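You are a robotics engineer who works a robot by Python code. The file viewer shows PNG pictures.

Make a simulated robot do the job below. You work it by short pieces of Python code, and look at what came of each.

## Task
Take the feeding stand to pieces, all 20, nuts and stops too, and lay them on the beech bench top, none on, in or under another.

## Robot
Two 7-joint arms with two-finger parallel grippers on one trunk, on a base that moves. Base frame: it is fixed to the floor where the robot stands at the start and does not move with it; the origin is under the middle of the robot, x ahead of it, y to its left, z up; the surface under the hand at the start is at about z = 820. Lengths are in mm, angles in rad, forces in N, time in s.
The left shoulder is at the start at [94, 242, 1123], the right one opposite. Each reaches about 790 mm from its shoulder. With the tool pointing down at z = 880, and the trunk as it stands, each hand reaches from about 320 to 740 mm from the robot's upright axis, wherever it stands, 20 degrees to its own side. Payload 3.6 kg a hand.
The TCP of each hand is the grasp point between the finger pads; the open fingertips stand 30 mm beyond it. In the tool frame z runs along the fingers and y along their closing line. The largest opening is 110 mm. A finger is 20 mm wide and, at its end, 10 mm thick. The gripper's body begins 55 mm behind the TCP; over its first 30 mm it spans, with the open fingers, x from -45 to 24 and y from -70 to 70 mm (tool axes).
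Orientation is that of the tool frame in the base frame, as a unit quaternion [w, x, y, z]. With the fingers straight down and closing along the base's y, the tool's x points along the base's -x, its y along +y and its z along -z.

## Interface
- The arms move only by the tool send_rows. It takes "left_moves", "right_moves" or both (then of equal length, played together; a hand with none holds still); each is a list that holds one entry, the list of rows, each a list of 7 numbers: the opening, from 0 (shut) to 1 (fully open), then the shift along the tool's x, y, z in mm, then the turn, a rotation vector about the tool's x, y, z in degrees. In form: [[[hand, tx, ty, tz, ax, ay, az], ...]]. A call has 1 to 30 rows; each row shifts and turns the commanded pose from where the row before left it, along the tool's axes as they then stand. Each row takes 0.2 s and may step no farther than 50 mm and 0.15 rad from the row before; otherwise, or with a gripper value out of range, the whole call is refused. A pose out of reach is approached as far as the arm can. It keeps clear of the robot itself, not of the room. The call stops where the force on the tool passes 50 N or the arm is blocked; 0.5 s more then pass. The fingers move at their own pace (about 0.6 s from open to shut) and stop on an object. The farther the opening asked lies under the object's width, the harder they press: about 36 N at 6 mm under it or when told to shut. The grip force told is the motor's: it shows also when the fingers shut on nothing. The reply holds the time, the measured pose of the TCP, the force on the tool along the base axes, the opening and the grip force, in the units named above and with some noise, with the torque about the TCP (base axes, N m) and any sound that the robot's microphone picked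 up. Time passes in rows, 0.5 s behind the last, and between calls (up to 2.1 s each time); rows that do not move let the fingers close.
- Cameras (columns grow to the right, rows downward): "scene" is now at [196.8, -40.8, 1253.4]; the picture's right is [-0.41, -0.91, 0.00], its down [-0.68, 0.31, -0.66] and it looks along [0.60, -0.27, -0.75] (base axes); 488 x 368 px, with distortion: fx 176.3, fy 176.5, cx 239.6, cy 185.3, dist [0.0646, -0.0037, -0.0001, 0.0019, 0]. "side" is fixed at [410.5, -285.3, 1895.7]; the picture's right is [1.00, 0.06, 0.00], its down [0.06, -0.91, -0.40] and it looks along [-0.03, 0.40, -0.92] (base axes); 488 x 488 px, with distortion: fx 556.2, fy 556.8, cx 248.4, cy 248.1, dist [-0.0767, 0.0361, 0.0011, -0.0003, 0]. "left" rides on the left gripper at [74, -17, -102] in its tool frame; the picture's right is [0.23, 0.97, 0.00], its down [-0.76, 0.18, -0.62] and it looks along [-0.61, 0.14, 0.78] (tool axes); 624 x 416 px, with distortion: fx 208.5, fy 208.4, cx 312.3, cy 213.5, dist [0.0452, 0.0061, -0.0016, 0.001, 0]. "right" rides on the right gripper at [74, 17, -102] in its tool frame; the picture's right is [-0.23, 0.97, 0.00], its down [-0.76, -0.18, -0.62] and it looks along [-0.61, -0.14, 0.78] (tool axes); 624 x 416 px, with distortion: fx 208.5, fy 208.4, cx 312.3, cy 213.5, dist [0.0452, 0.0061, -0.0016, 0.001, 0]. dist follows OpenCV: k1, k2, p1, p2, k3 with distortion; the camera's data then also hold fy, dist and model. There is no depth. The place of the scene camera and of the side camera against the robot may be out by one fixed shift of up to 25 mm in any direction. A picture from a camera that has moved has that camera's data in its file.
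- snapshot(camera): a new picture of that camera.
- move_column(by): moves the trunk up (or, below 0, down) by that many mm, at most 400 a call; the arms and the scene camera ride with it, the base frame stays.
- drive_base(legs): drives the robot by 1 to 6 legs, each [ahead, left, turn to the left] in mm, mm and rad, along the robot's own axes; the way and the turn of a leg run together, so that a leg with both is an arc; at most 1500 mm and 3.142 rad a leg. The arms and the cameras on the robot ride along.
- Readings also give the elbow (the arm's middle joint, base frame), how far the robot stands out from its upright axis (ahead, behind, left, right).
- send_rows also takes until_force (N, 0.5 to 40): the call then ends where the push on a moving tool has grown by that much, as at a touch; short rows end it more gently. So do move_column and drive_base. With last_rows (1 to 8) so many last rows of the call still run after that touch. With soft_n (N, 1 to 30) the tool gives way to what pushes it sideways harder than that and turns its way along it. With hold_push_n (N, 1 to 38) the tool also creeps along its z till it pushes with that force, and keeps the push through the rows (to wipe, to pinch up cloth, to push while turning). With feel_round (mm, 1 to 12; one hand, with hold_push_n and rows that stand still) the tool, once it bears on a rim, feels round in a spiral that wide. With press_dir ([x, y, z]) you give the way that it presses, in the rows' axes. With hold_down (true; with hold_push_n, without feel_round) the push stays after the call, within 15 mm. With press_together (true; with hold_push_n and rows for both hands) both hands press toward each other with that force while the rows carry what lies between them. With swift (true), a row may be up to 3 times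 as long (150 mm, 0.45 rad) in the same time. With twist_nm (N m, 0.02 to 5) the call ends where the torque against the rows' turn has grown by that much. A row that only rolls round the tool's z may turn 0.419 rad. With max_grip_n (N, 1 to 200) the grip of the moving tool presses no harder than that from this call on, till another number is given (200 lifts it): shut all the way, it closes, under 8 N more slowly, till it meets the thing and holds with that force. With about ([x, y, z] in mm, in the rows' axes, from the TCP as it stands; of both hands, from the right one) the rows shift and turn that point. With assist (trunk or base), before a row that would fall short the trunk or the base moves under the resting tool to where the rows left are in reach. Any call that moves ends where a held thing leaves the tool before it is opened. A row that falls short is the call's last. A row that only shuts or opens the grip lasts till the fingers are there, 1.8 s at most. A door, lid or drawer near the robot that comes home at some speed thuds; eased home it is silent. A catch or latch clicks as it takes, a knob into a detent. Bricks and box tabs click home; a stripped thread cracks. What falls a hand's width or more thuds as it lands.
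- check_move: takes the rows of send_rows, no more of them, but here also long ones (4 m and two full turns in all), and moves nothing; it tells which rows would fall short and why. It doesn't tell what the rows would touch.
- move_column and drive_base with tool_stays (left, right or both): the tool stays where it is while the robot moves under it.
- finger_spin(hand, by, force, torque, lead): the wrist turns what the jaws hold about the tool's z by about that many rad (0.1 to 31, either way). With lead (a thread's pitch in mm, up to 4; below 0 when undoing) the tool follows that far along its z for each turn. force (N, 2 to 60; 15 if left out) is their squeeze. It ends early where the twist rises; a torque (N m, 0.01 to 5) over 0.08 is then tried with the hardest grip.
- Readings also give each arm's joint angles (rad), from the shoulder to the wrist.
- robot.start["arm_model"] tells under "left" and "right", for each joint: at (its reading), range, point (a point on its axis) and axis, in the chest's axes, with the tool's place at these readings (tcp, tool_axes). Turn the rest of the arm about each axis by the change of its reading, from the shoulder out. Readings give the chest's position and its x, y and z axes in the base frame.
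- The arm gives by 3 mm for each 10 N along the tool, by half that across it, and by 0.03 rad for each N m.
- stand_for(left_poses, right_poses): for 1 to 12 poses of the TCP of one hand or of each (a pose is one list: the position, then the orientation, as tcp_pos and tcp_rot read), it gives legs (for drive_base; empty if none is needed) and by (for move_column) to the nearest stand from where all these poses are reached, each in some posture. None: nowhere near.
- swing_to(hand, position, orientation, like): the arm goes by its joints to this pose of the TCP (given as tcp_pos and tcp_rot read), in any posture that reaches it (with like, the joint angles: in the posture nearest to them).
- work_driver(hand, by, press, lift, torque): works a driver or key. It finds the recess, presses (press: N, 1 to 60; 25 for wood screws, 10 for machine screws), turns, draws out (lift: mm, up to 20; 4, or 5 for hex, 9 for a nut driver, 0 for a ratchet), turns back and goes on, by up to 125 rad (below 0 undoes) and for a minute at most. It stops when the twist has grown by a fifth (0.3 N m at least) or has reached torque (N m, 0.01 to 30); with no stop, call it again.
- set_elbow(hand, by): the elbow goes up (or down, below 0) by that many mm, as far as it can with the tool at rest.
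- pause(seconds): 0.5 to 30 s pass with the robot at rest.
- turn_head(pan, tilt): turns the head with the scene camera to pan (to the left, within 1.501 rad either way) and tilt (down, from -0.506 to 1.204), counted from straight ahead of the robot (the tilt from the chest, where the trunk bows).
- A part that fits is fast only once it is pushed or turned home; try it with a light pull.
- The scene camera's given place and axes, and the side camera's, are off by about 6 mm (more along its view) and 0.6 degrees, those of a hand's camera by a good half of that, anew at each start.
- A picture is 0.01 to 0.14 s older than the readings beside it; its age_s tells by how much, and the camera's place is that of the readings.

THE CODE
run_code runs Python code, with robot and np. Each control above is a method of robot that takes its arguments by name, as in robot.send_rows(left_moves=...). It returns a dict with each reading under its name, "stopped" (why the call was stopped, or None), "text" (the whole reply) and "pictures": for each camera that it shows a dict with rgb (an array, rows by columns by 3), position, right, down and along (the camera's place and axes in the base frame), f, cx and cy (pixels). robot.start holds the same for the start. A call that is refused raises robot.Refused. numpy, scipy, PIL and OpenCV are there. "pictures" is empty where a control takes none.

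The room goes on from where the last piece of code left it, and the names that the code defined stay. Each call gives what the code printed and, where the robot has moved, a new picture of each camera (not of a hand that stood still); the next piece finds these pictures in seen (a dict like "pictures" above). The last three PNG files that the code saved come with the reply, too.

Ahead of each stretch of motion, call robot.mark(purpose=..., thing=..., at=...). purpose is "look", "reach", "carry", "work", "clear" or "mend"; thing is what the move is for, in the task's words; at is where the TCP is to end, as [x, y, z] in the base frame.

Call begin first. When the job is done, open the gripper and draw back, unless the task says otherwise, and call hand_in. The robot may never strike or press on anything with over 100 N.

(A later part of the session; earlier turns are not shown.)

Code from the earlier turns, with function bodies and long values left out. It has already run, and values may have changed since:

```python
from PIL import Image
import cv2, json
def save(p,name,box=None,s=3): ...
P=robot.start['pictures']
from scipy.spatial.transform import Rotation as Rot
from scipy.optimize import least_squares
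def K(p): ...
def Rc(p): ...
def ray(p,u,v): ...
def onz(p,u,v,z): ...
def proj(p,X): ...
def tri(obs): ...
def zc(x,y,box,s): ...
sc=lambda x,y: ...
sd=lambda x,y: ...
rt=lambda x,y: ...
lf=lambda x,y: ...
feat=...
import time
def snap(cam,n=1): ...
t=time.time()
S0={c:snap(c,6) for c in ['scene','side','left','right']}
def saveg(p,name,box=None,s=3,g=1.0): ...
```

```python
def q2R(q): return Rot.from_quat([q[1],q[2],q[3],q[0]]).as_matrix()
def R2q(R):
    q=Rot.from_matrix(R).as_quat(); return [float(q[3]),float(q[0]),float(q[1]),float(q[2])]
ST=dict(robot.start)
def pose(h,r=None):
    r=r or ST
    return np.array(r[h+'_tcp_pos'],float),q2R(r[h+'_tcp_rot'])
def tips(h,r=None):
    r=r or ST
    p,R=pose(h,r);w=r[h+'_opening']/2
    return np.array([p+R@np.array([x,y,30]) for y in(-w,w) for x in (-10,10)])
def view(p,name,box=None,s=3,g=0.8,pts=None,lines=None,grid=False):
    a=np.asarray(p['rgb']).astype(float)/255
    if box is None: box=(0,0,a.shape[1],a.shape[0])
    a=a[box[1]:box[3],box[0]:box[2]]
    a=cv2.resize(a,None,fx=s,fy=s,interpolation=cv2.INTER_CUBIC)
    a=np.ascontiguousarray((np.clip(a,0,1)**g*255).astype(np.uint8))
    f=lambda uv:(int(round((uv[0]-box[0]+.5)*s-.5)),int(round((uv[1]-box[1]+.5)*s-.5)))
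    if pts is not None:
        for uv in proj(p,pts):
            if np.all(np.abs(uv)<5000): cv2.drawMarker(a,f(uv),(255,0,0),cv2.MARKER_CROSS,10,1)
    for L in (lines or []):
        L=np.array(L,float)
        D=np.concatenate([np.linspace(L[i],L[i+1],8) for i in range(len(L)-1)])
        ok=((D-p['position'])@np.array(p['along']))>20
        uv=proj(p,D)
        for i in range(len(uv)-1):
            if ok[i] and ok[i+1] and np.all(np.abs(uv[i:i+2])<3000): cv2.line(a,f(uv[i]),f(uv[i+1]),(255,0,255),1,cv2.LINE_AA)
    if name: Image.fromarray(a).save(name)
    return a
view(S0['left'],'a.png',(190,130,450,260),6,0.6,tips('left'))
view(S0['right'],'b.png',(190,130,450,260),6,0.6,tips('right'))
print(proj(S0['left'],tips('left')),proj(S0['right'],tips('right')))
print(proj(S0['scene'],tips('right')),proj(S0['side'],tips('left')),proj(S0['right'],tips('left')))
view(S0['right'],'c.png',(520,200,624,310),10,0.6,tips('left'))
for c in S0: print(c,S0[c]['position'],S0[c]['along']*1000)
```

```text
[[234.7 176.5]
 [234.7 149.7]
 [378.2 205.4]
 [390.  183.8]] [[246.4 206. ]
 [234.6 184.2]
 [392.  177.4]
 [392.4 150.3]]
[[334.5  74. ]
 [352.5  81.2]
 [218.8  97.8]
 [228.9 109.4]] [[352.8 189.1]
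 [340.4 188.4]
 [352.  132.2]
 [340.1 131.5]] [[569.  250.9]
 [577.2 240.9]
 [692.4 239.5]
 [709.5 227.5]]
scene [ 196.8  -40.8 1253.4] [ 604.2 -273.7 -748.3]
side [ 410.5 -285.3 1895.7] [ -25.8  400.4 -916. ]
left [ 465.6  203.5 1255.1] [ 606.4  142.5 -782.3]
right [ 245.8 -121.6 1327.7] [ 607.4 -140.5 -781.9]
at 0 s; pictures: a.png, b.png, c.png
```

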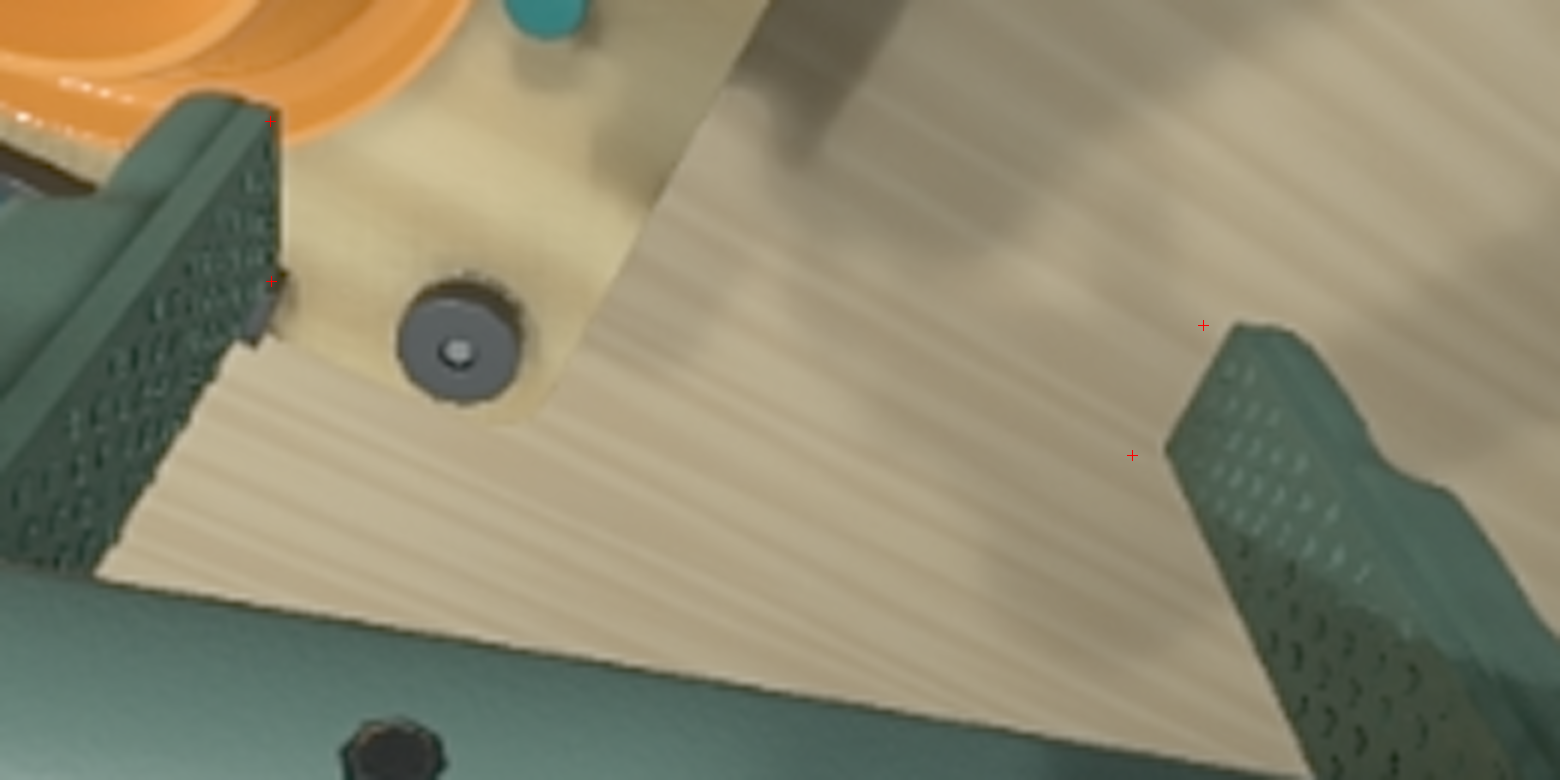

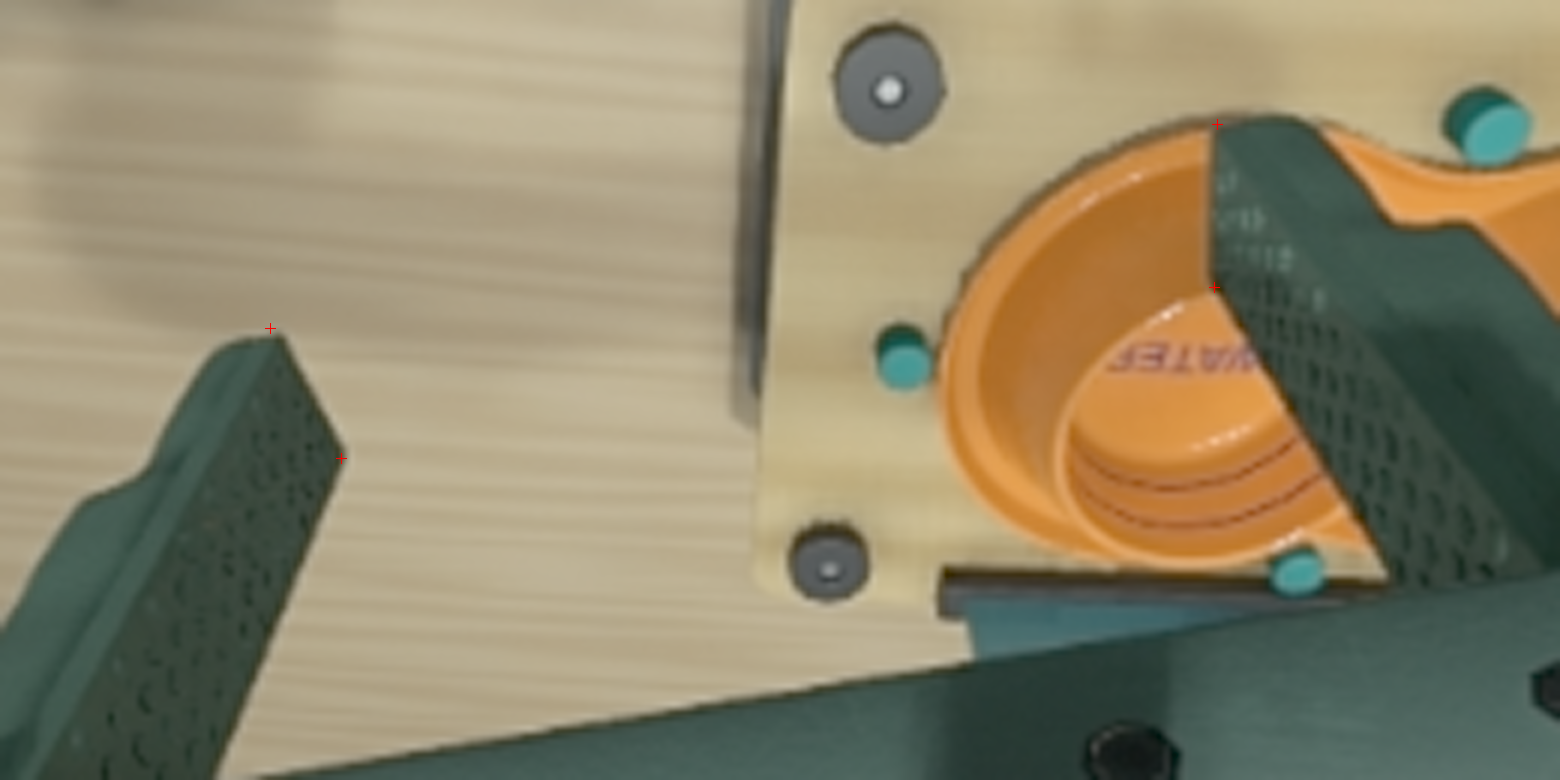

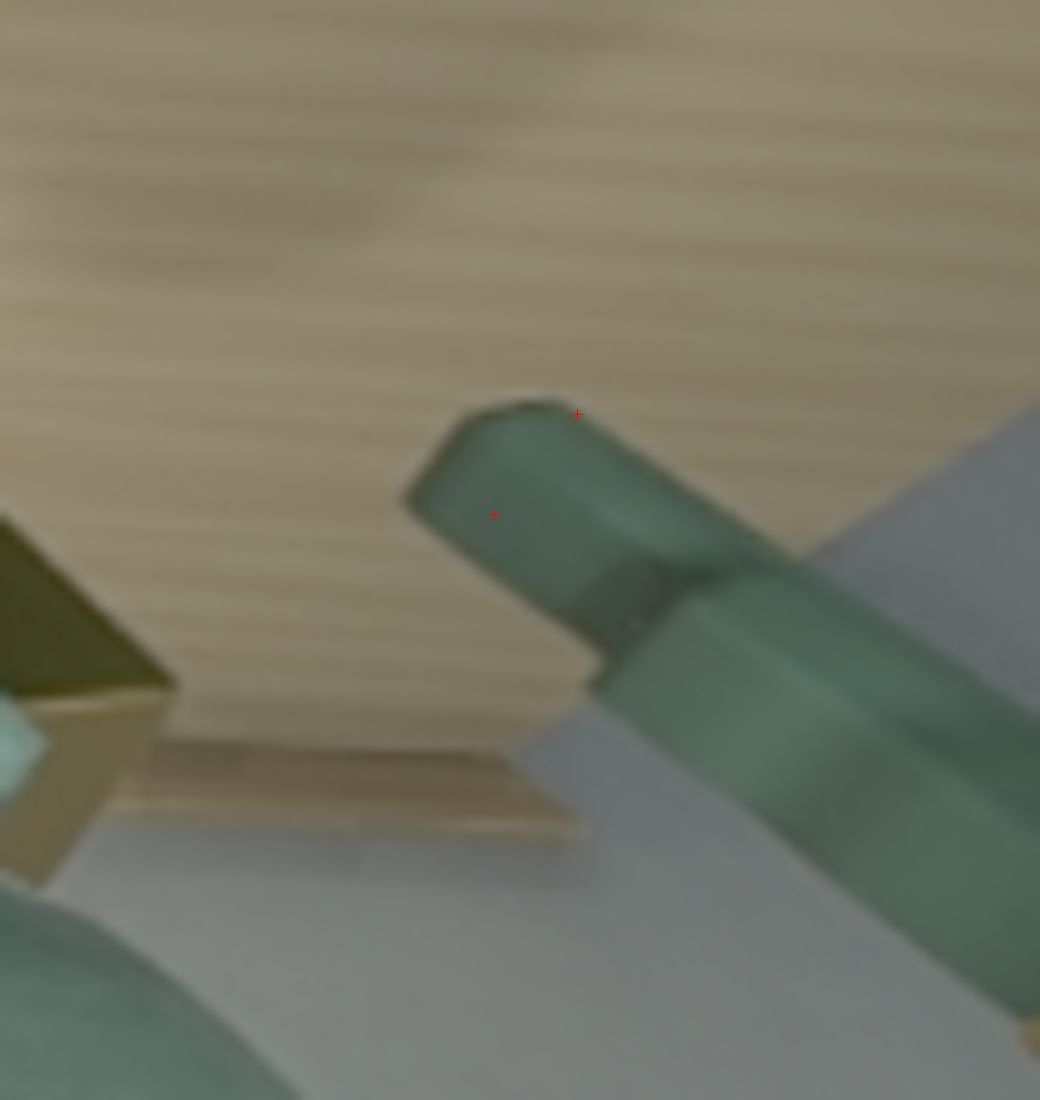

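```python
CAMS=['scene','side','left','right']
CAL={c:np.zeros(9) for c in CAMS}
def cor(p,x=None,cam=None):
    if 'raw' in p: p=p['raw']
    cam=cam or p['cam']
    x=CAL[cam] if x is None else x
    R=Rc(p); U,_,Vt=np.linalg.svd(R); R=U@Vt
    q=dict(p); q['raw']=p; q['cam']=cam
    q['position']=np.array(p['position'])+R.T@x[3:6]+x[6:9]
    R2=Rot.from_rotvec(x[:3]).as_matrix()@R
    q['right'],q['down'],q['along']=R2
    return q
for c in CAMS: P[c]['cam']=c
OBS=[]  # (pic, name or point, u, v, sigma)
for k,o in feat.items():
    for p,u,v in o: OBS.append((p,k,u,v,0.5))
tl,tr=tips('left'),tips('right')
for X,(x,y) in zip(tl,[(282,272),(279,110),(1165,450),(1236,322)]): OBS.append((P['left'],X,*zc(x,y,(190,130),6),0.7))
for X,(x,y) in zip(tr,[(346,456),(280,333),(1211,283),(1213,124)]): OBS.append((P['right'],X,*zc(x,y,(190,130),6),0.7))
for X,(x,y) in zip(tr[[0,1,3]],[(1122,321),(1243,359),(378,515)]): OBS.append((P['scene'],X,*zc(x,y,(160,0),6),1.0))
OBS.append((P['side'],tl[:2].mean(0)+[0,-8,1],*zc(553,827,(280,80),8),1.5))
OBS.append((P['right'],tl[0]+[0,-8,1],*zc(402,500,(520,200),10),2))
FEAT={}
PRI=[]
def ba(show=True):
    names=sorted({o[1] for o in OBS if isinstance(o[1],str)})
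    X0=[FEAT[n] if n in FEAT else tri([(cor(o[0]),o[2],o[3]) for o in OBS if isinstance(o[1],str) and o[1]==n])[0] for n in names]
    sig={'scene':[.007]*3+[4,4,6]+[12]*3,'side':[.007]*3+[4,4,6]+[12]*3,'left':[.004]*3+[2.5,2.5,3.5]+[.01]*3,'right':[.004]*3+[2.5,2.5,3.5]+[.01]*3}
    sg=np.concatenate([sig[c] for c in CAMS])
    def res(x,det=False):
        cal={c:(x[:36]*sg)[9*i:9*i+9] for i,c in enumerate(CAMS)}
        F={n:x[36+3*i:39+3*i] for i,n in enumerate(names)}
        cache={};r=[]
        for p,n,u,v,s in OBS:
            if id(p) not in cache: cache[id(p)]=cor(p,cal[p['cam']])
            r.append((proj(cache[id(p)],F[n] if isinstance(n,str) else n)[0]-[u,v])/s)
        if det: return cal,F,r
        return np.concatenate(r+[x[:36]]+[np.atleast_1d(f(F)) for f in PRI])
    s=least_squares(res,np.concatenate([np.concatenate([CAL[c] for c in CAMS])/sg]+X0),loss='soft_l1',f_scale=2)
    cal,F,r=res(s.x,True); CAL.update(cal); FEAT.update(F)
    if show:
        C=np.sqrt(np.diag(np.linalg.pinv(s.jac.T@s.jac)))
        for c in CAMS: print(c,CAL[c][:3]*1000,CAL[c][3:])
        for i,n in enumerate(names): print(n,F[n],C[36+3*i:39+3*i])
        print('big',[(o[0]['cam'],o[1] if isinstance(o[1],str) else 'pt',np.round(e*o[4],1)) for o,e in zip(OBS,r) if np.linalg.norm(e)>2], 'rms',np.sqrt(np.mean(np.square(r))))
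ba()
F=FEAT
for a,b in [('nutFR','nutBR'),('nutFL','nutBL'),('nutFR','nutFL'),('nutBR','nutBL'),('stopR','stopL'),('stopF','stopB')]:
    d=F[b]-F[a];print(a,b,np.linalg.norm(d),np.degrees(np.arctan2(d[1],d[0])),(F[a]+F[b])/2)
```

```text
scene [ 0.5 -5.4 10.3] [  0.2   0.3   3.7   5.7  -4.9 -14.8]
side [ 4.3  3.  -2.9] [  0.2   0.9   3.4   2.2  -2.1 -19.9]
left [1.  0.6 0.8] [-2.4  0.1  3.5  0.  -0.  -0. ]
right [ 1.7  1.  -4.8] [-0.2  0.1 -1.7 -0.  -0.   0. ]
nutBL [645.8 172.  982.8] [1.5 0.9 2. ]
nutBR [ 552.9 -158.2  981.9] [1.6 1.  2.1]
nutFL [474.3 221.8 982.3] [0.7 0.8 2. ]
nutFR [ 379.6 -109.3  983.2] [1.2 0.8 2.4]
stopB [592.8   8.8 983.7] [1.1 0.8 1.5]
stopF [432.9  53.6 985.3] [1.1 1.  2.1]
stopL [555.4 181.9 983.9] [0.9 0.7 1.7]
stopR [ 470.1 -119.   985.1] [1.4 0.8 2.1]
big [] rms 0.44834293296080757
nutFR nutBR 180.06472039433723 -15.755111559507366 [ 466.3 -133.8  982.6]
nutFL nutBL 178.6188078386885 -16.168973114357232 [560.  196.9 982.6]
nutFR nutFL 344.3574948057156 74.04428678142143 [426.9  56.2 982.8]
nutBR nutBL 343.0653678253896 74.28508574315293 [599.4   6.9 982.4]
stopR stopL 312.73986080816945 74.1787272080014 [512.7  31.4 984.5]
stopF stopB 166.03085640797698 -15.653585666129596 [512.8  31.2 984.5]
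at 0 s; pictures: none, as the robot has not moved
```

```python
TH=np.radians(-15.85); C0=np.array([513.0,31.5,0])
U=np.array([np.cos(TH),np.sin(TH),0]);V=np.array([-np.sin(TH),np.cos(TH),0]);Z=np.array([0,0,1.])
def W(u,v,z): return C0+U*u+V*v+Z*z
def B(X): X=np.array(X)-C0; return np.array([X@U,X@V,X@Z])
def ortho(p,z,ur=(-300,500),vr=(-950,750),s=1.0,name=None,g=0.8,step=100):
    us=np.arange(ur[1],ur[0],-1/s);vs=np.arange(vr[1],vr[0],-1/s)
    uu,vv=np.meshgrid(us,vs,indexing='ij')
    X=C0+uu[...,None]*U+vv[...,None]*V+Z*z
    Xc=(X-p['position'])@Rc(p).T
    x=Xc[...,0]/Xc[...,2];y=Xc[...,1]/Xc[...,2];r2=x*x+y*y;k1,k2,p1,p2,k3=p['dist']
    d=1+k1*r2+k2*r2*r2
    mx=(x*d+2*p1*x*y+p2*(r2+2*x*x))*p['f']+p['cx'];my=(y*d+p1*(r2+2*y*y)+2*p2*x*y)*p['fy']+p['cy']
    bad=(Xc[...,2]<1)|(r2>5);mx[bad]=-10
    a=cv2.remap(np.asarray(p['rgb']).astype(np.float32)/255,mx.astype(np.float32),my.astype(np.float32),cv2.INTER_CUBIC)
    a=np.ascontiguousarray((np.clip(a,0,1)**g*255).astype(np.uint8)); b=a.copy()
    for u in range(int(np.ceil(ur[0]/step))*step,int(ur[1])+1,step):
        yy=int(round((ur[1]-u)*s));cv2.line(b,(0,yy),(a.shape[1],yy),(0,255,255),1)
        for im in(a,b):cv2.putText(im,str(u),(2,yy-2),0,0.45,(255,255,0),1)
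    for v in range(int(np.ceil(vr[0]/step))*step,int(vr[1])+1,step):
        xx=int(round((vr[1]-v)*s));cv2.line(b,(xx,0),(xx,a.shape[0]),(0,255,255),1)
        for im in(a,b):cv2.putText(im,str(v),(xx+2,12),0,0.45,(255,255,0),1)
    a=cv2.addWeighted(a,.7,b,.3,0)
    if name: Image.fromarray(a).save(name)
    return a
Image.fromarray(np.vstack([ortho(cor(S0[c]),820,s=.85) for c in ['scene','right']])).save('a.png')
Image.fromarray(np.vstack([ortho(cor(S0[c]),820,s=.85) for c in ['side','left']])).save('b.png')
ortho(cor(S0['side']),968,(-150,170),(-240,240),3.2,'c.png',step=20);
```

```text
at 0 s; pictures: a.png, b.png, c.png
```

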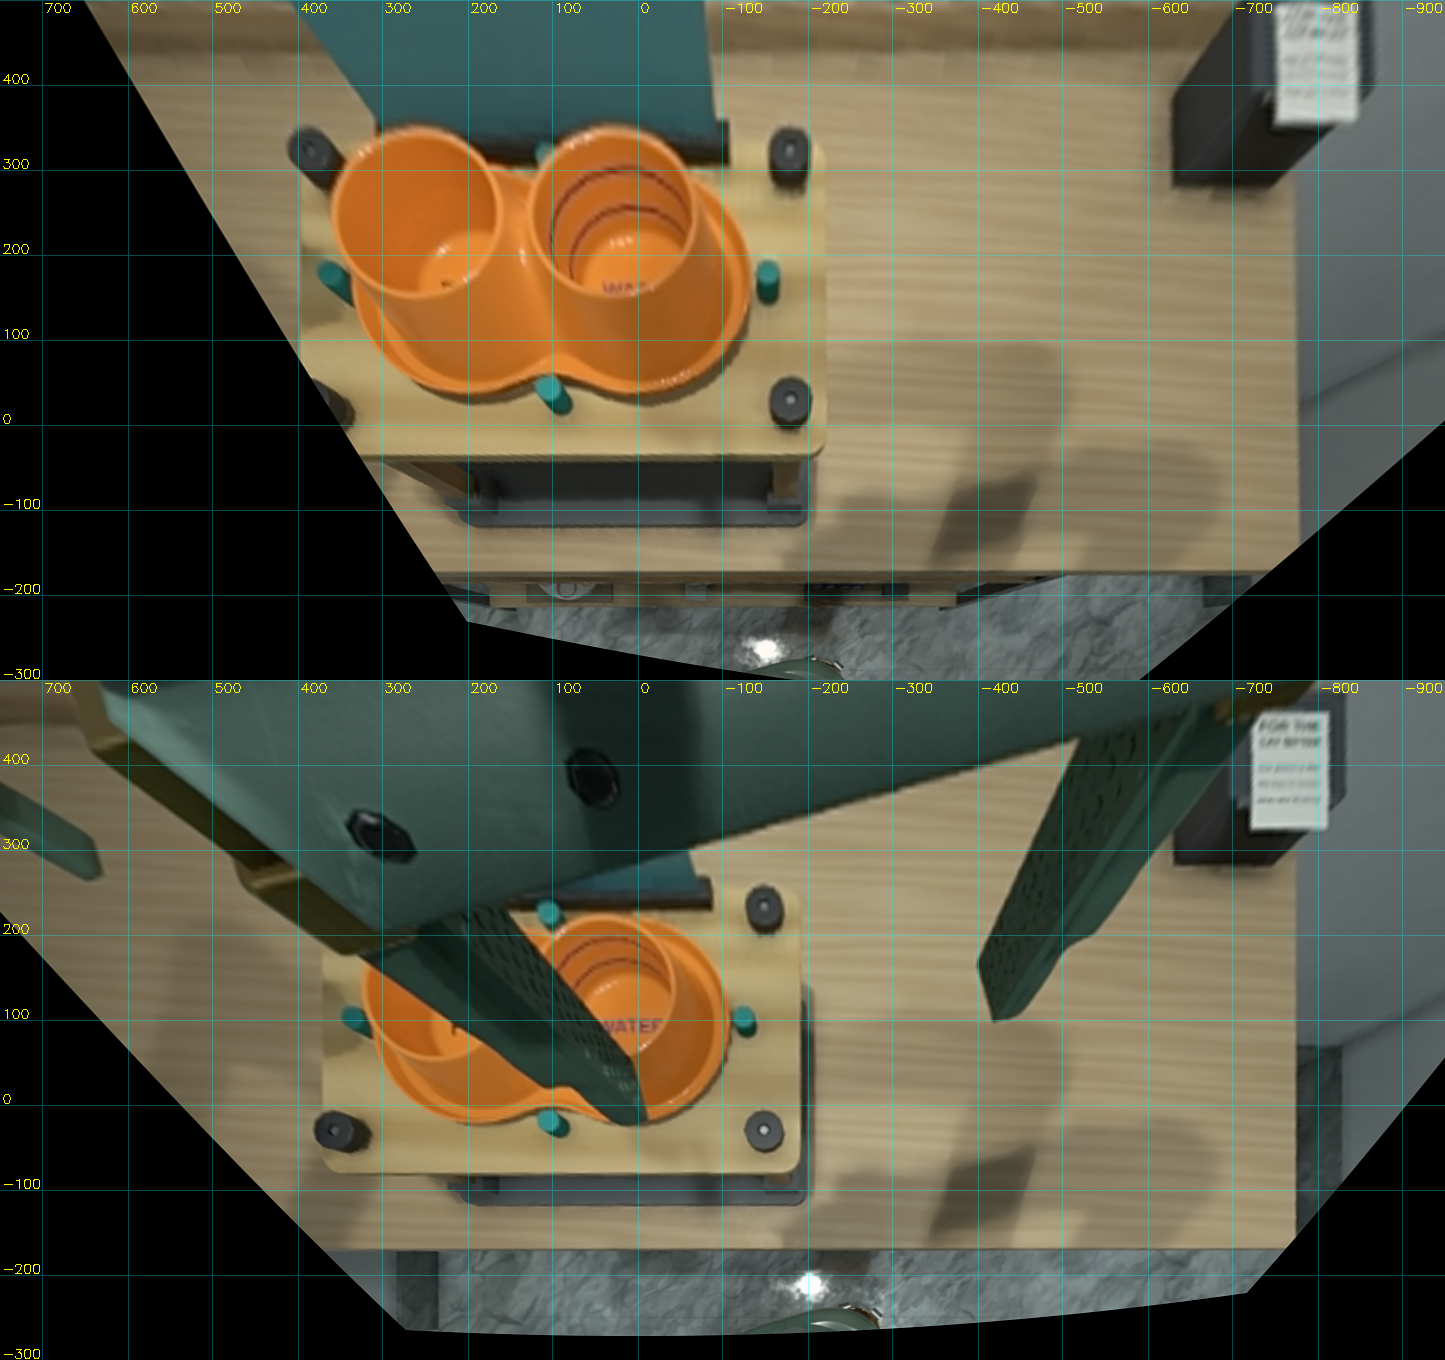

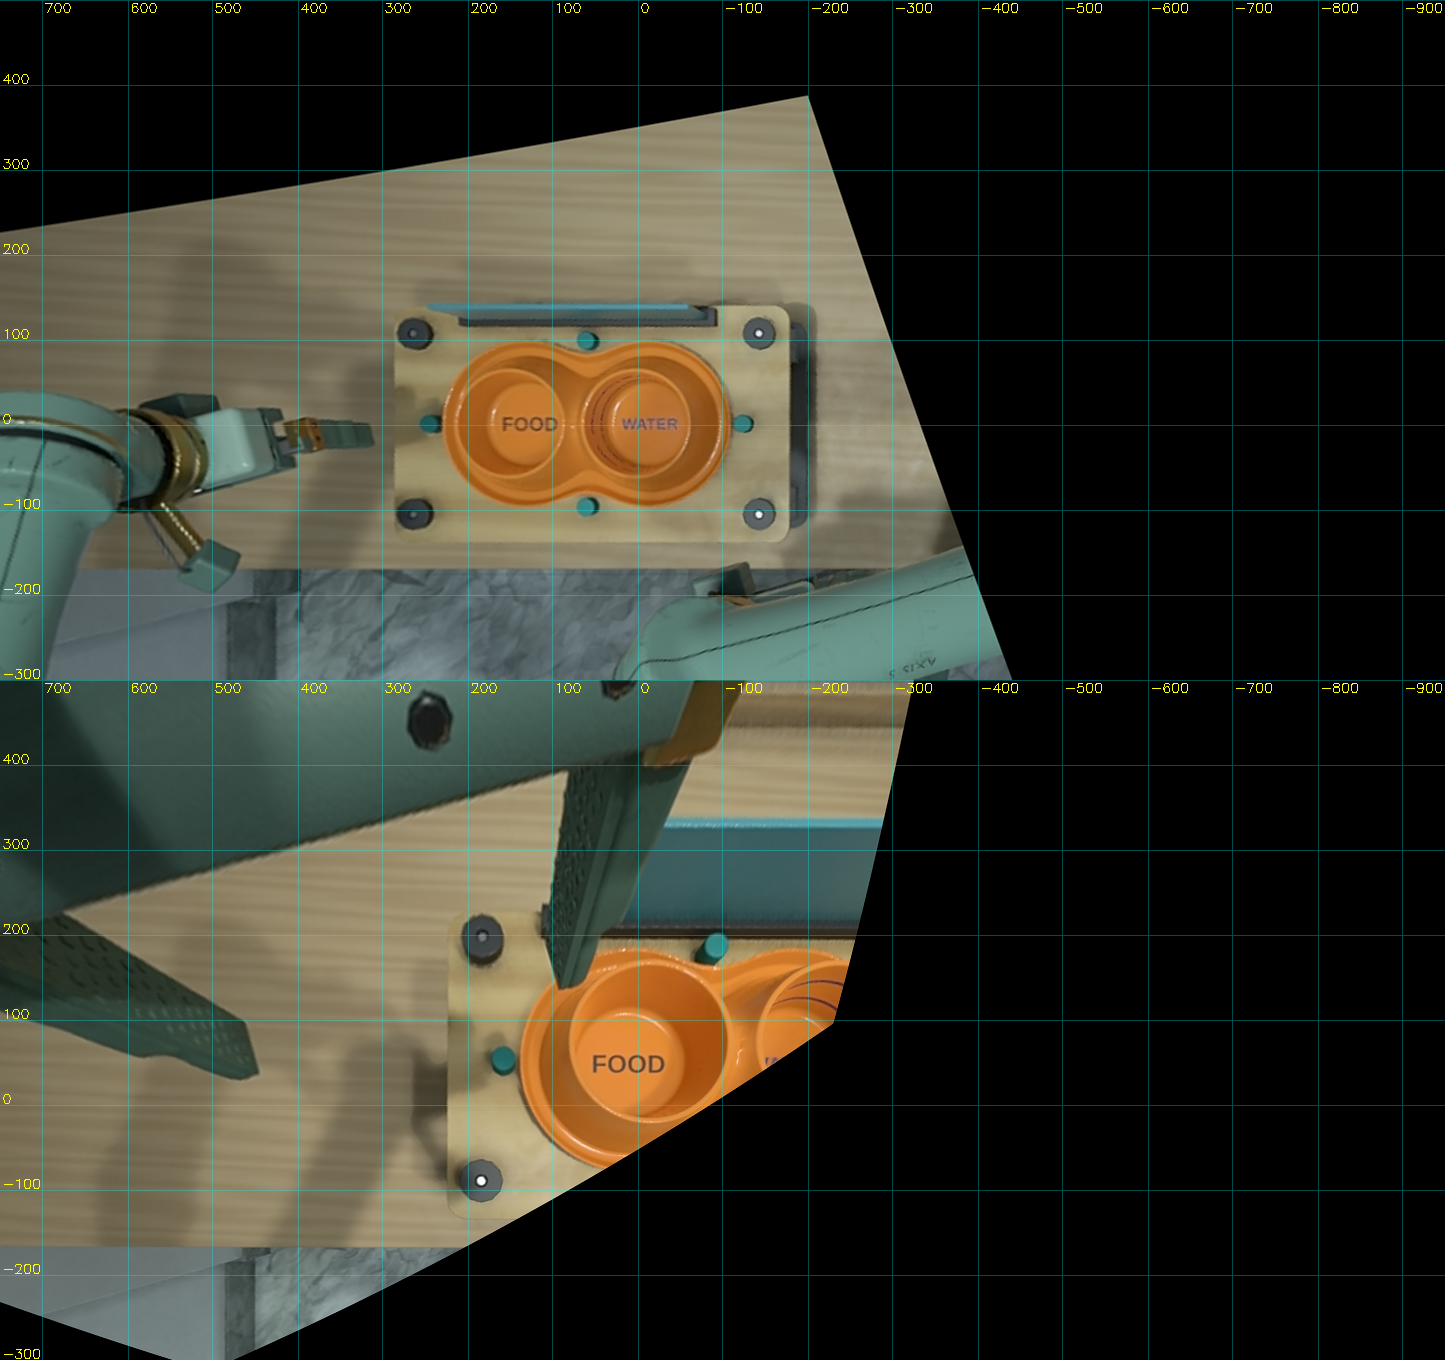

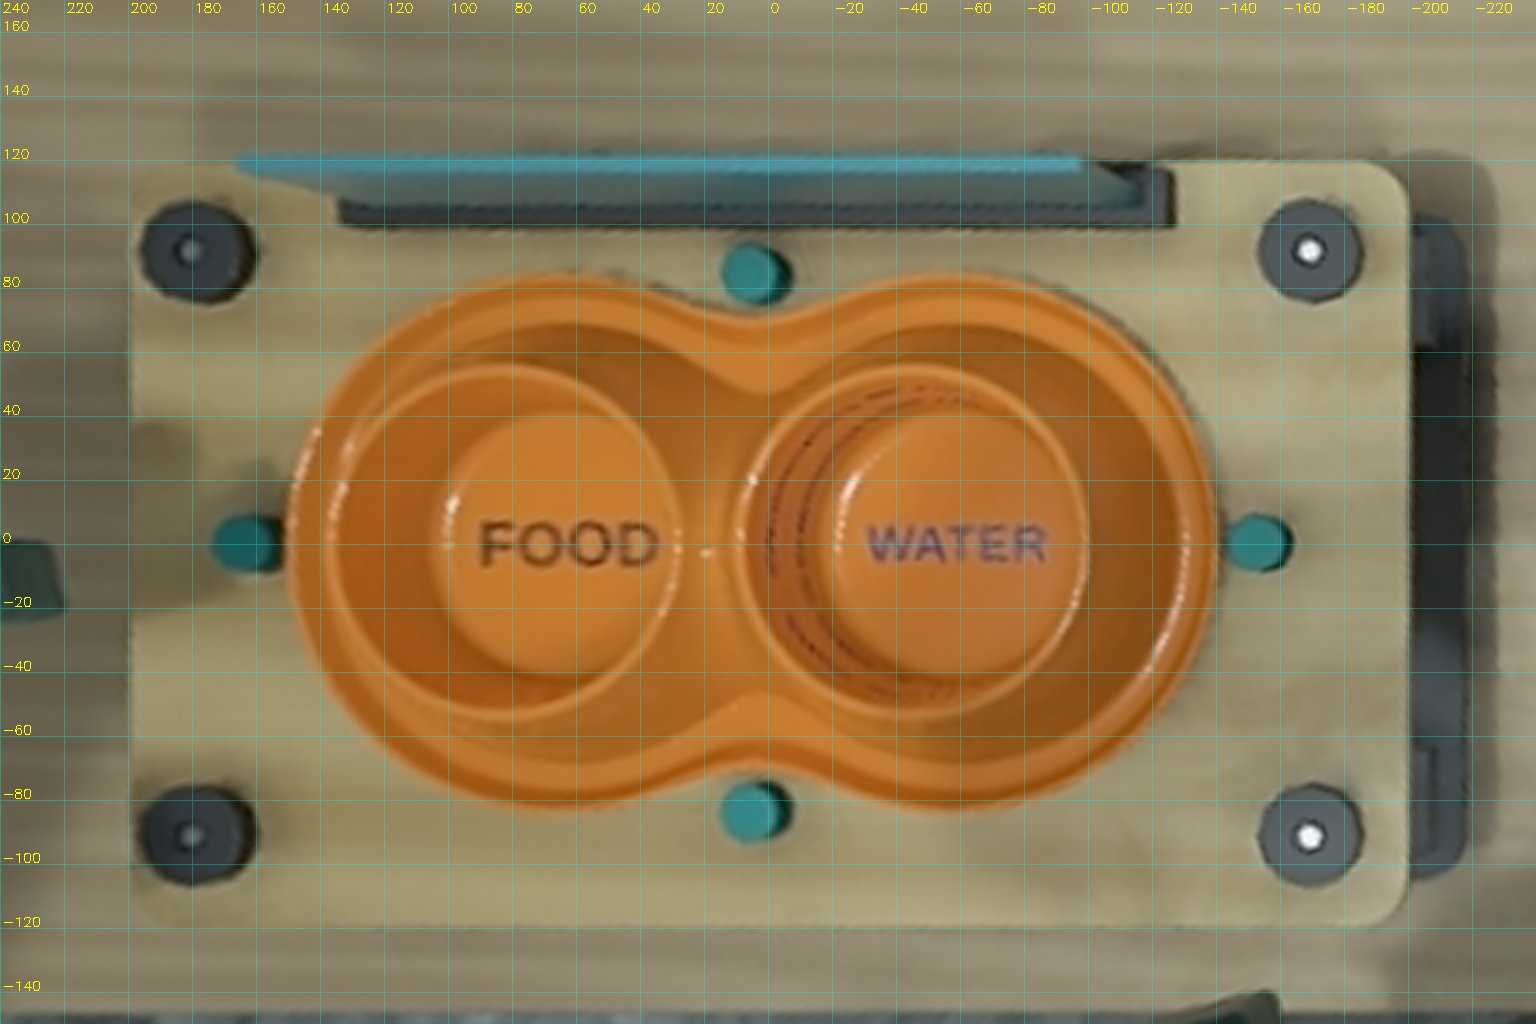

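```python
def T(*o): 
    X,e=tri([(cor(p),u,v) for p,u,v in o]); return B(X),e
print('guard top R',T(sc(974,112),sd(869,1038)))
print('guard top L',T(sc(338,133),sd(1048,348)))
print('rail R front top',T(sc(1022,262),sd(789,1098),rt(281,742)))
def circ(u,v,z,r,n=24): return [W(u+r*np.cos(a),v+r*np.sin(a),z) for a in np.linspace(0,2*np.pi,n+1)]
def rect(u0,u1,v0,v1,z): return [W(u0,v0,z),W(u1,v0,z),W(u1,v1,z),W(u0,v1,z),W(u0,v0,z)]
def boxl(u0,u1,v0,v1,z0,z1): return [rect(u0,u1,v0,v1,z0),rect(u0,u1,v0,v1,z1)]+[[W(u,v,z0),W(u,v,z1)] for u in(u0,u1) for v in (v0,v1)]
L=[circ(0,60,1024,50),circ(0,-60,1024,50),rect(-120,120,-200,200,968),rect(-120,120,-200,200,960),rect(-120,120,-200,200,826)]+boxl(104,110,-120,120,970,1058)
view(cor(S0['scene']),'a.png',(0,90,280,300),5.5,.7,lines=L)
view(cor(S0['left']),'b.png',(0,0,400,250),4,.7,lines=L)
view(cor(S0['right']),'c.png',(290,80,600,260),5,.7,lines=L);
```

```text
guard top R (array([ 107.8, -118.9, 1050.8]), [0.0, 0.0])
guard top L (array([ 107.2,  120.1, 1050.7]), [0.1, 0.1])
rail R front top (array([  98.7, -129. ,  981.8]), [0.9, 1.2, 1.5])
at 0 s; pictures: a.png, b.png, c.png
```

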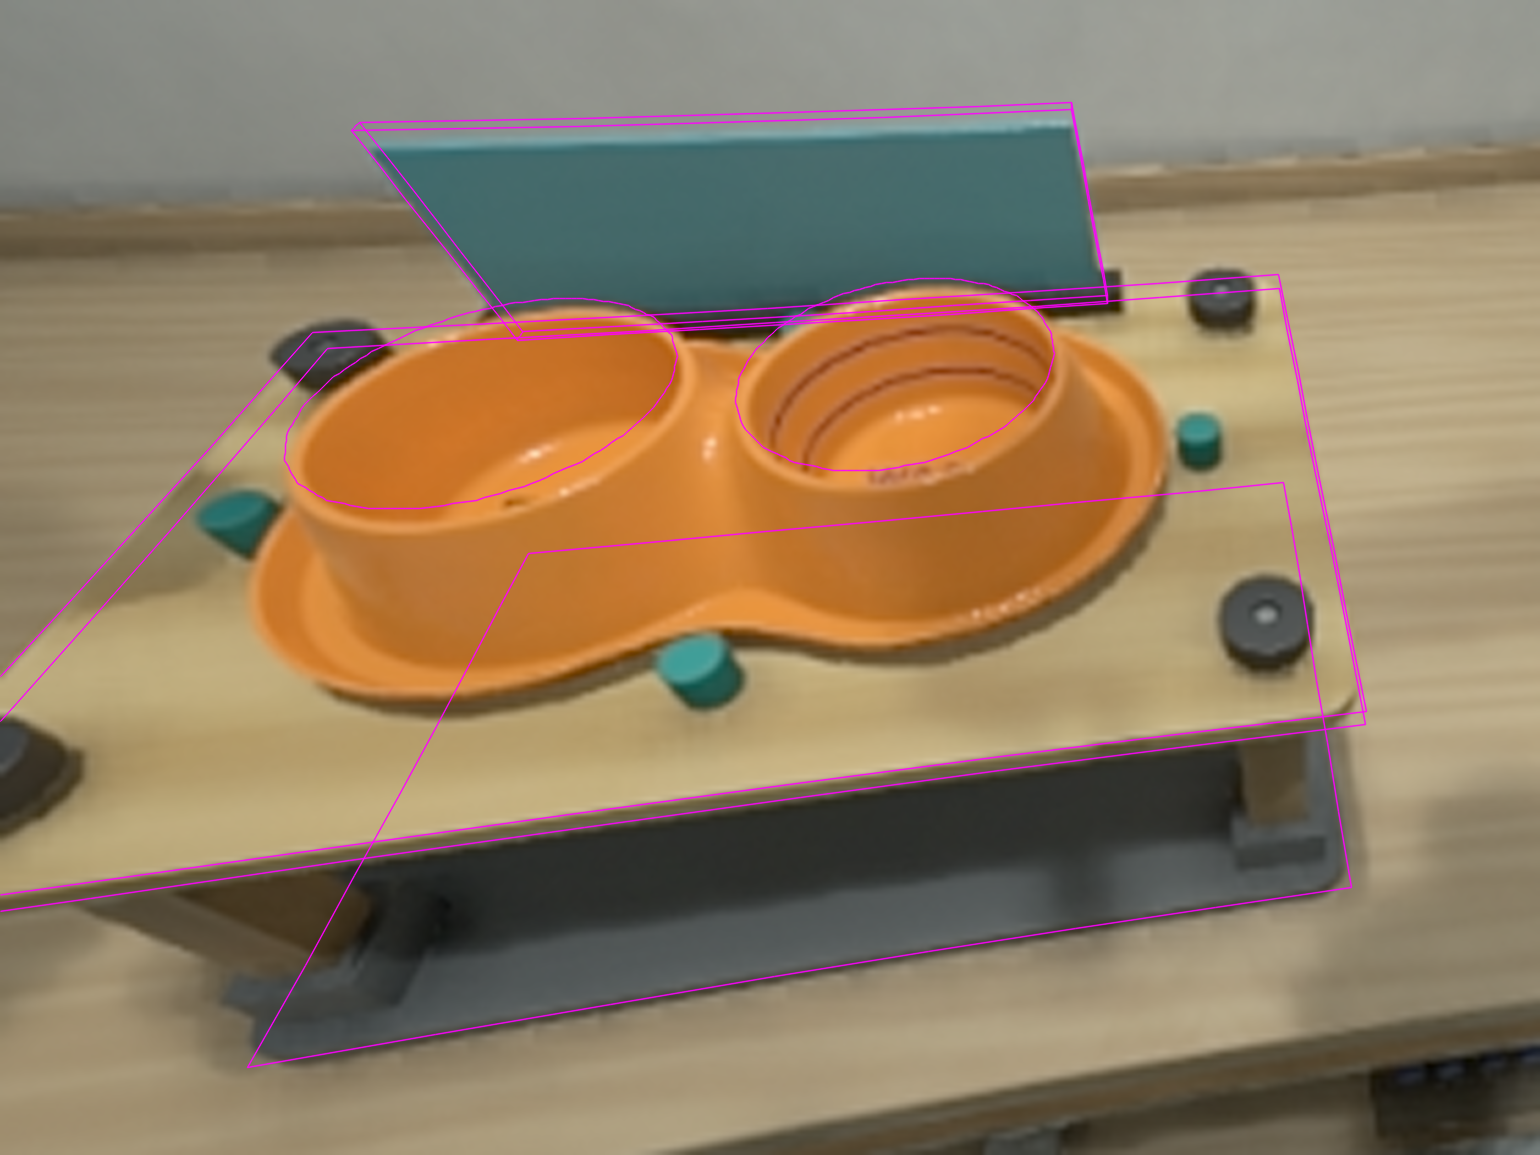

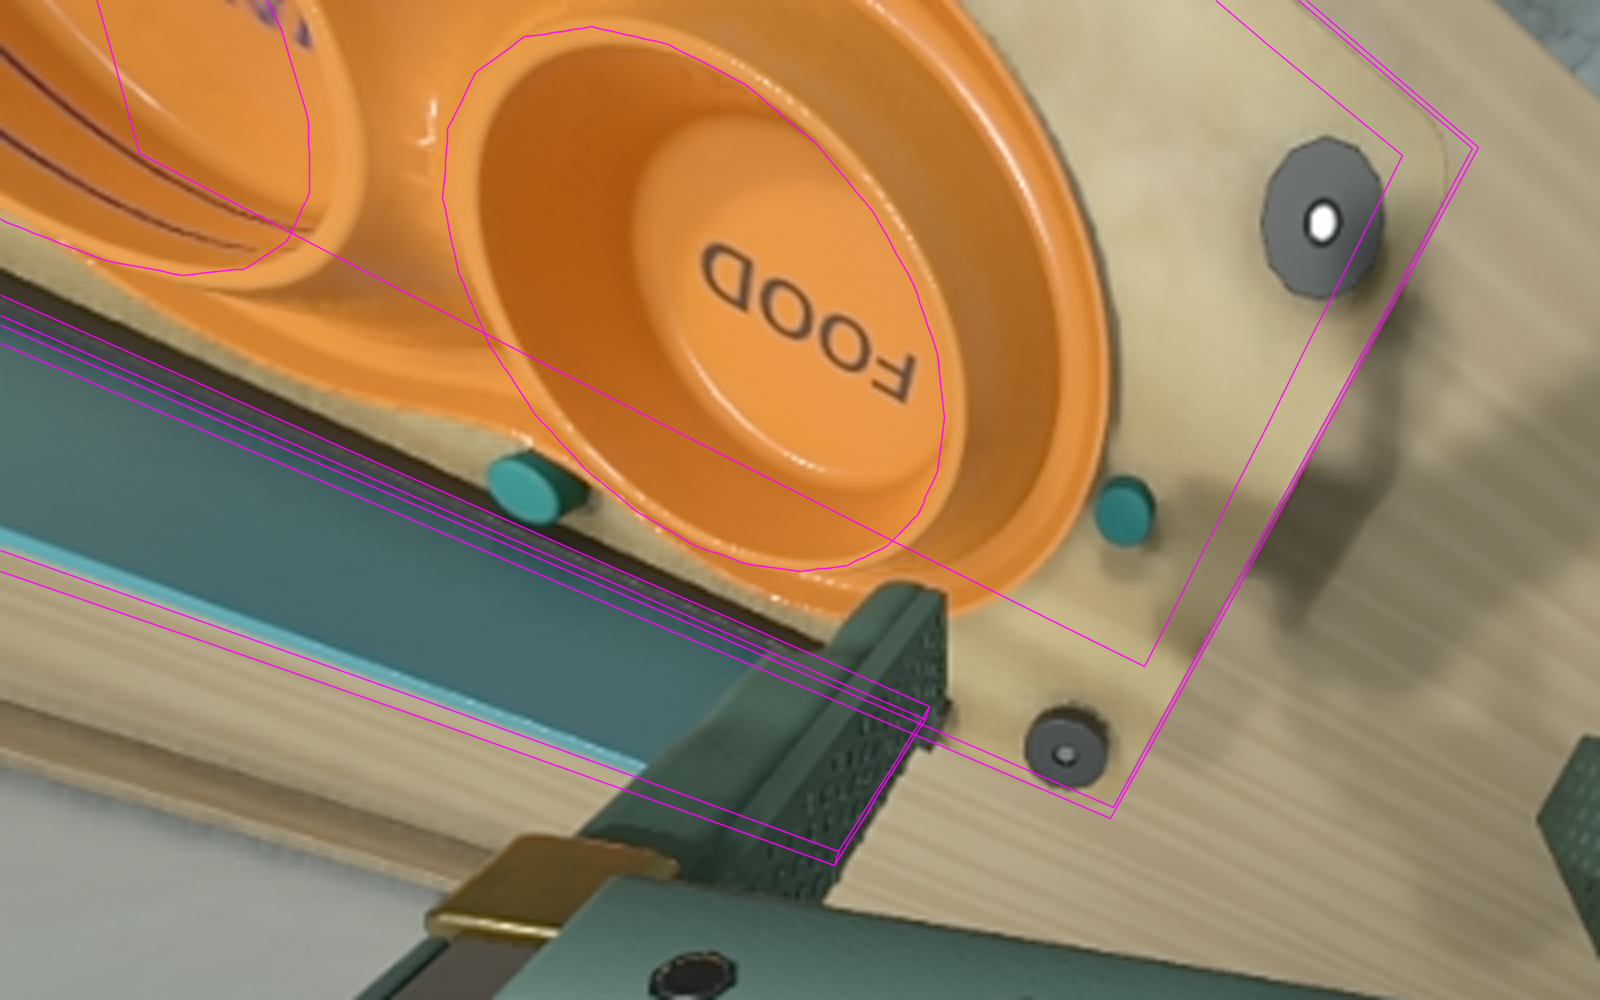

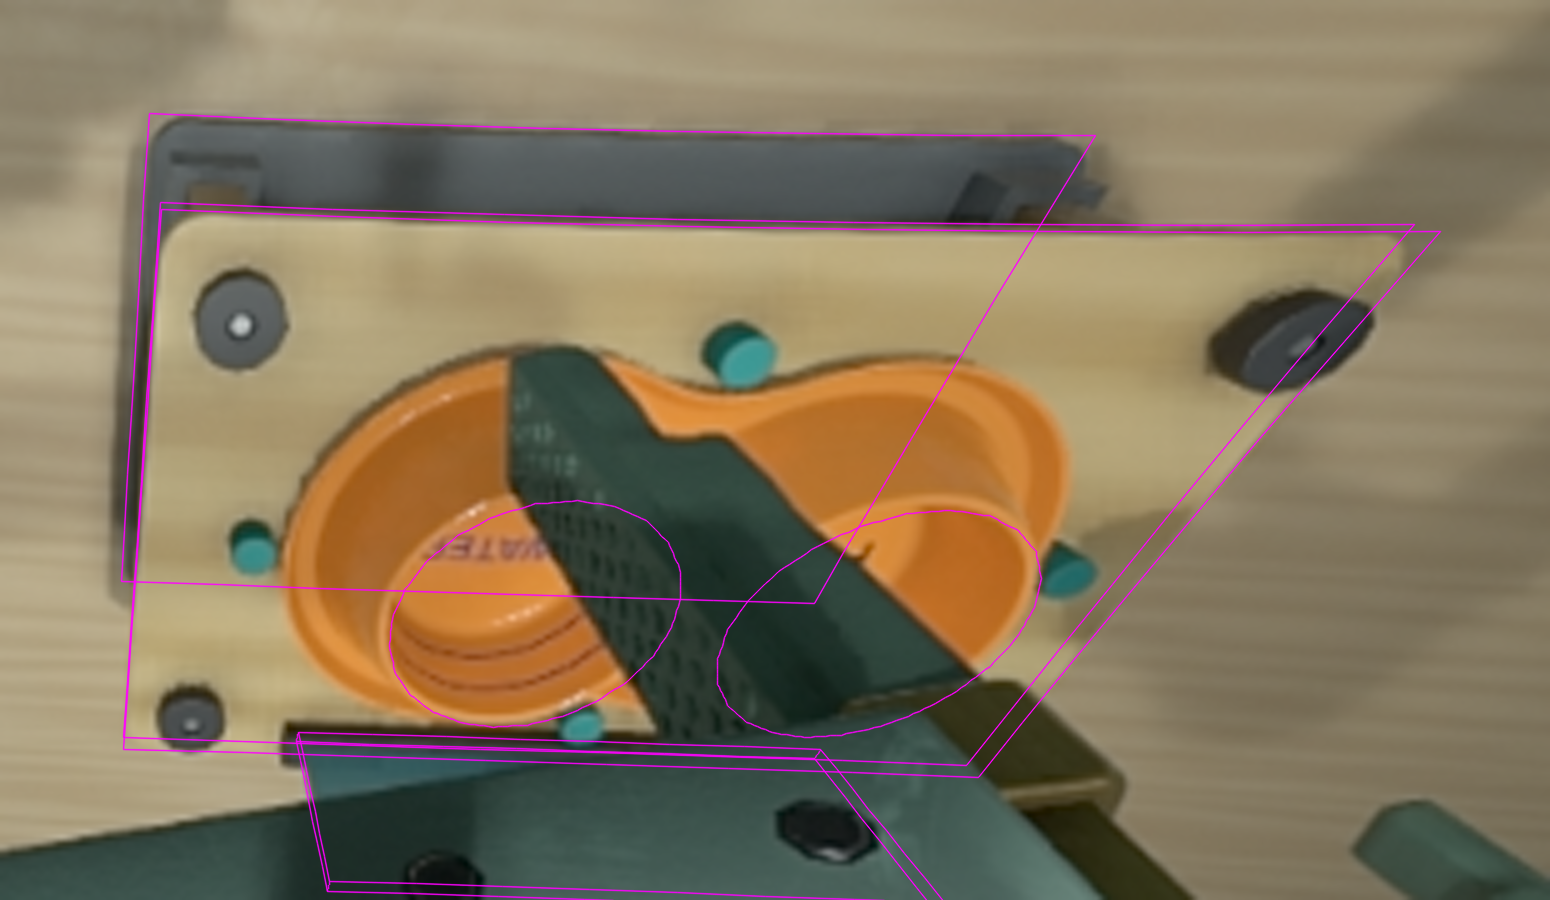

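```python
from scipy.spatial.transform import Slerp
RD0=np.diag([-1.,1,-1])
def Rz(a): return Rot.from_rotvec([0,0,a]).as_matrix()
def Rax(ax,deg): return Rot.from_rotvec(np.array(ax,float)*np.radians(deg)).as_matrix()
def Rd(psi_deg,tilt=0):  # yaw from bench normal; tilt: fingers lean forward
    R=Rz(TH+np.radians(psi_deg))@RD0
    return Rax(R[:,1],-tilt)@R
OP={'left':1.0,'right':1.0}
def wp(p,R=None,o=None,v=46,r=45): return dict(p=np.array(p,float),R=R,o=o,v=v,r=r)
def plan(h,wps,start=None,n=None,acc=22,w=0.135):
    p0,R0=start or pose(h)
    Ps=[p0];Rs=[R0];Os=[];Vs=[];o=OP[h]
    for x in wps:
        Ps.append(x['p']);Rs.append(Rs[-1] if x['R'] is None else x['R'])
        if x['o'] is not None:o=x['o']/110
        Os.append(o);Vs.append(x['v'])
    Ps=np.array(Ps);m=len(wps);sl=Slerp(np.arange(m+1),Rot.from_matrix(Rs))
    Ls=np.maximum(np.linalg.norm(np.diff(Ps,axis=0),axis=1),1e-6)
    ss=np.linspace(0,m,m*200+1)
    X=np.array([np.interp(ss,np.arange(m+1),Ps[:,k]) for k in range(3)]).T
    for i in range(1,m):
        r=wps[i-1]['r'];a=min(r/Ls[i-1],.5 if i>1 else .95);b=min(r/Ls[i],.5 if i<m-1 else .95)
        if r<=0: continue
        A=Ps[i]+(Ps[i-1]-Ps[i])*a;Bq=Ps[i]+(Ps[i+1]-Ps[i])*b
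        k=(ss>=i-a)&(ss<=i+b);t=np.interp(ss[k],[i-a,i,i+b],[0,.5,1])[:,None]
        X[k]=(1-t)**2*A+2*t*(1-t)*Ps[i]+t*t*Bq
    RR=sl(ss);dth=(RR[:-1].inv()*RR[1:]).magnitude();dp=np.linalg.norm(np.diff(X,axis=0),axis=1)
    seg=np.minimum(((ss[:-1]+ss[1:])/2).astype(int),m-1)
    ds=np.maximum(np.maximum(dp,dth*46/w),1e-6)
    vm=ds/np.maximum(np.maximum(dp/np.array(Vs)[seg],dth/w),1e-9);vm=np.minimum(vm,46)
    vv=np.minimum(np.r_[vm,0],np.r_[0,vm])
    for i in range(1,len(vv)): vv[i]=min(vv[i],np.sqrt(vv[i-1]**2+2*acc*ds[i-1]))
    for i in range(len(vv)-2,-1,-1): vv[i]=min(vv[i],np.sqrt(vv[i+1]**2+2*acc*ds[i]))
    tt=np.r_[0,np.cumsum(2*ds/(vv[:-1]+vv[1:]))]
    N=max(int(np.ceil(tt[-1])),n or 1);out=[]
    for t in np.linspace(0,tt[-1],N+1)[1:]:
        s=min(np.interp(t,tt,ss),m)
        out.append((np.array([np.interp(s,ss,X[:,k]) for k in range(3)]),sl(s).as_matrix(),Os[min(int(s),m-1)]))
    return out
def torows(h,pl,start=None):
    p,R=start or pose(h);rows=[]
    for q,S,o in pl:
        rows.append([float(o)]+[float(x) for x in R.T@(q-p)]+[float(x) for x in np.degrees(Rot.from_matrix(R.T@S).as_rotvec())]);p,R=q,S
    return rows
def chk(h,wps,start=None):
    pl=plan(h,wps,start); n=len(pl)
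    if n>30: pl=[pl[int(round(i))] for i in np.linspace(0,n-1,30)]
    r=robot.check_move(**{h+'_moves':[torows(h,pl,start)]}); print(h,n,'rows:',r['text']); return r
LOG=[]
def upd(r,hs=('left','right'),show=True):
    for k,v in r.items():
        if k!='pictures': ST[k]=v
    LOG.append({k:v for k,v in r.items() if k!='pictures'})
    if show:
        ex={k:v for k,v in r.items() if k not in robot.start}
        print('t',r.get('time_s'),'stopped:',r['stopped'],ex or '')
        for h in hs: print('  ',h,'uvz',B(ST[h+'_tcp_pos']),'F',ST[h+'_contact_force'],'M',ST[h+'_wrist_torque'],'open',ST[h+'_opening'],'g',ST[h+'_grip_force'],'q',ST[h+'_joint angles'],'elb',B(ST[h+'_elbow']))
    return r
def go(h,wps,hold=0,acc=22,**kw):
    pl=plan(h,wps,acc=acc);rows=torows(h,pl);rows+=[[rows[-1][0],0,0,0,0,0,0]]*hold
    for i in range(0,len(rows),30):
        r=robot.send_rows(**{h+'_moves':[rows[i:i+30]]},**kw);OP[h]=rows[i:i+30][-1][0];upd(r,(h,))
        if r['stopped']: break
    p,R=pose(h);print('   rows',len(rows),'err',B(p)-B(pl[-1][0]),'deg %.2f'%np.degrees(Rot.from_matrix(R.T@pl[-1][1]).magnitude()))
    return r
def grip(h,mm,n=1,**kw):
    OP[h]=mm/110
    return upd(robot.send_rows(**{h+'_moves':[[[mm/110,0,0,0,0,0,0]]*n]},**kw),(h,))
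def mark(purpose,thing,at): robot.mark(purpose=purpose,thing=thing,at=[round(float(x),1) for x in at])
RG=Rd(-90); RGl=Rax(V,-57)@RG
print(B(C0+RGl[:,2]*100))
chk('left',[wp(W(107.5,10,1115),RG,40),wp(W(107.5,10,1058))])
chk('left',[wp(W(107.5,10,1115),RG,40),wp(W(107.5,10,1058),r=0),wp(W(107.5,10,1110)),wp(W(130,350,1080),RGl),wp(W(166,350,870))])
chk('right',[wp(W(-25,0,1090),Rd(0,25),65),wp(W(-12,0,1022),r=0),wp(W(-12,0,1090)),wp(W(200,-430,1060)),wp(W(288,-430,875))]);
```

```text
[ 83.9   0.  -54.5]
left 17 rows: every row is in reach
left 30 rows: every row is in reach
right 26 rows: every row is in reach
at 0 s; pictures: scene, side
```

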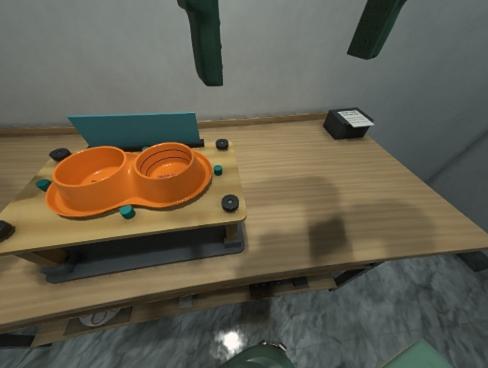

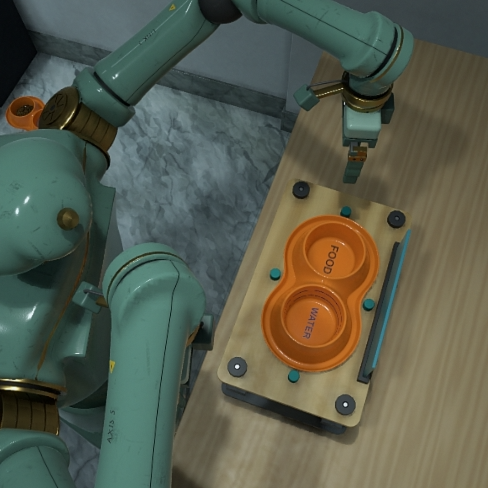

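```python
mark('reach','splash guard',W(107.5,5,1058))
go('left',[wp(W(107.5,5,1120),RG,40,r=30),wp(W(107.5,5,1058),v=30)])
print(ST['chest position'])
```

```text
t 4.5 stopped: None {"left joints allow a turn about the tool's z of": [2.967, -3.491]}
   left uvz [ 105.4    6.4 1058.2] F [-0.3, -0.1, -0.8] M [-0.01, 0.01, 0.02] open 40.5 g 0.1 q [1.873, -0.127, -1.134, 0.654, 2.231, -2.449, -0.141] elb [-151.3  105.9 1166. ]
   rows 18 err [-2.1  1.4  0.2] deg 0.46
[75.1, -0.4, 1125.7]
at 4 s; pictures: scene, left, side
```

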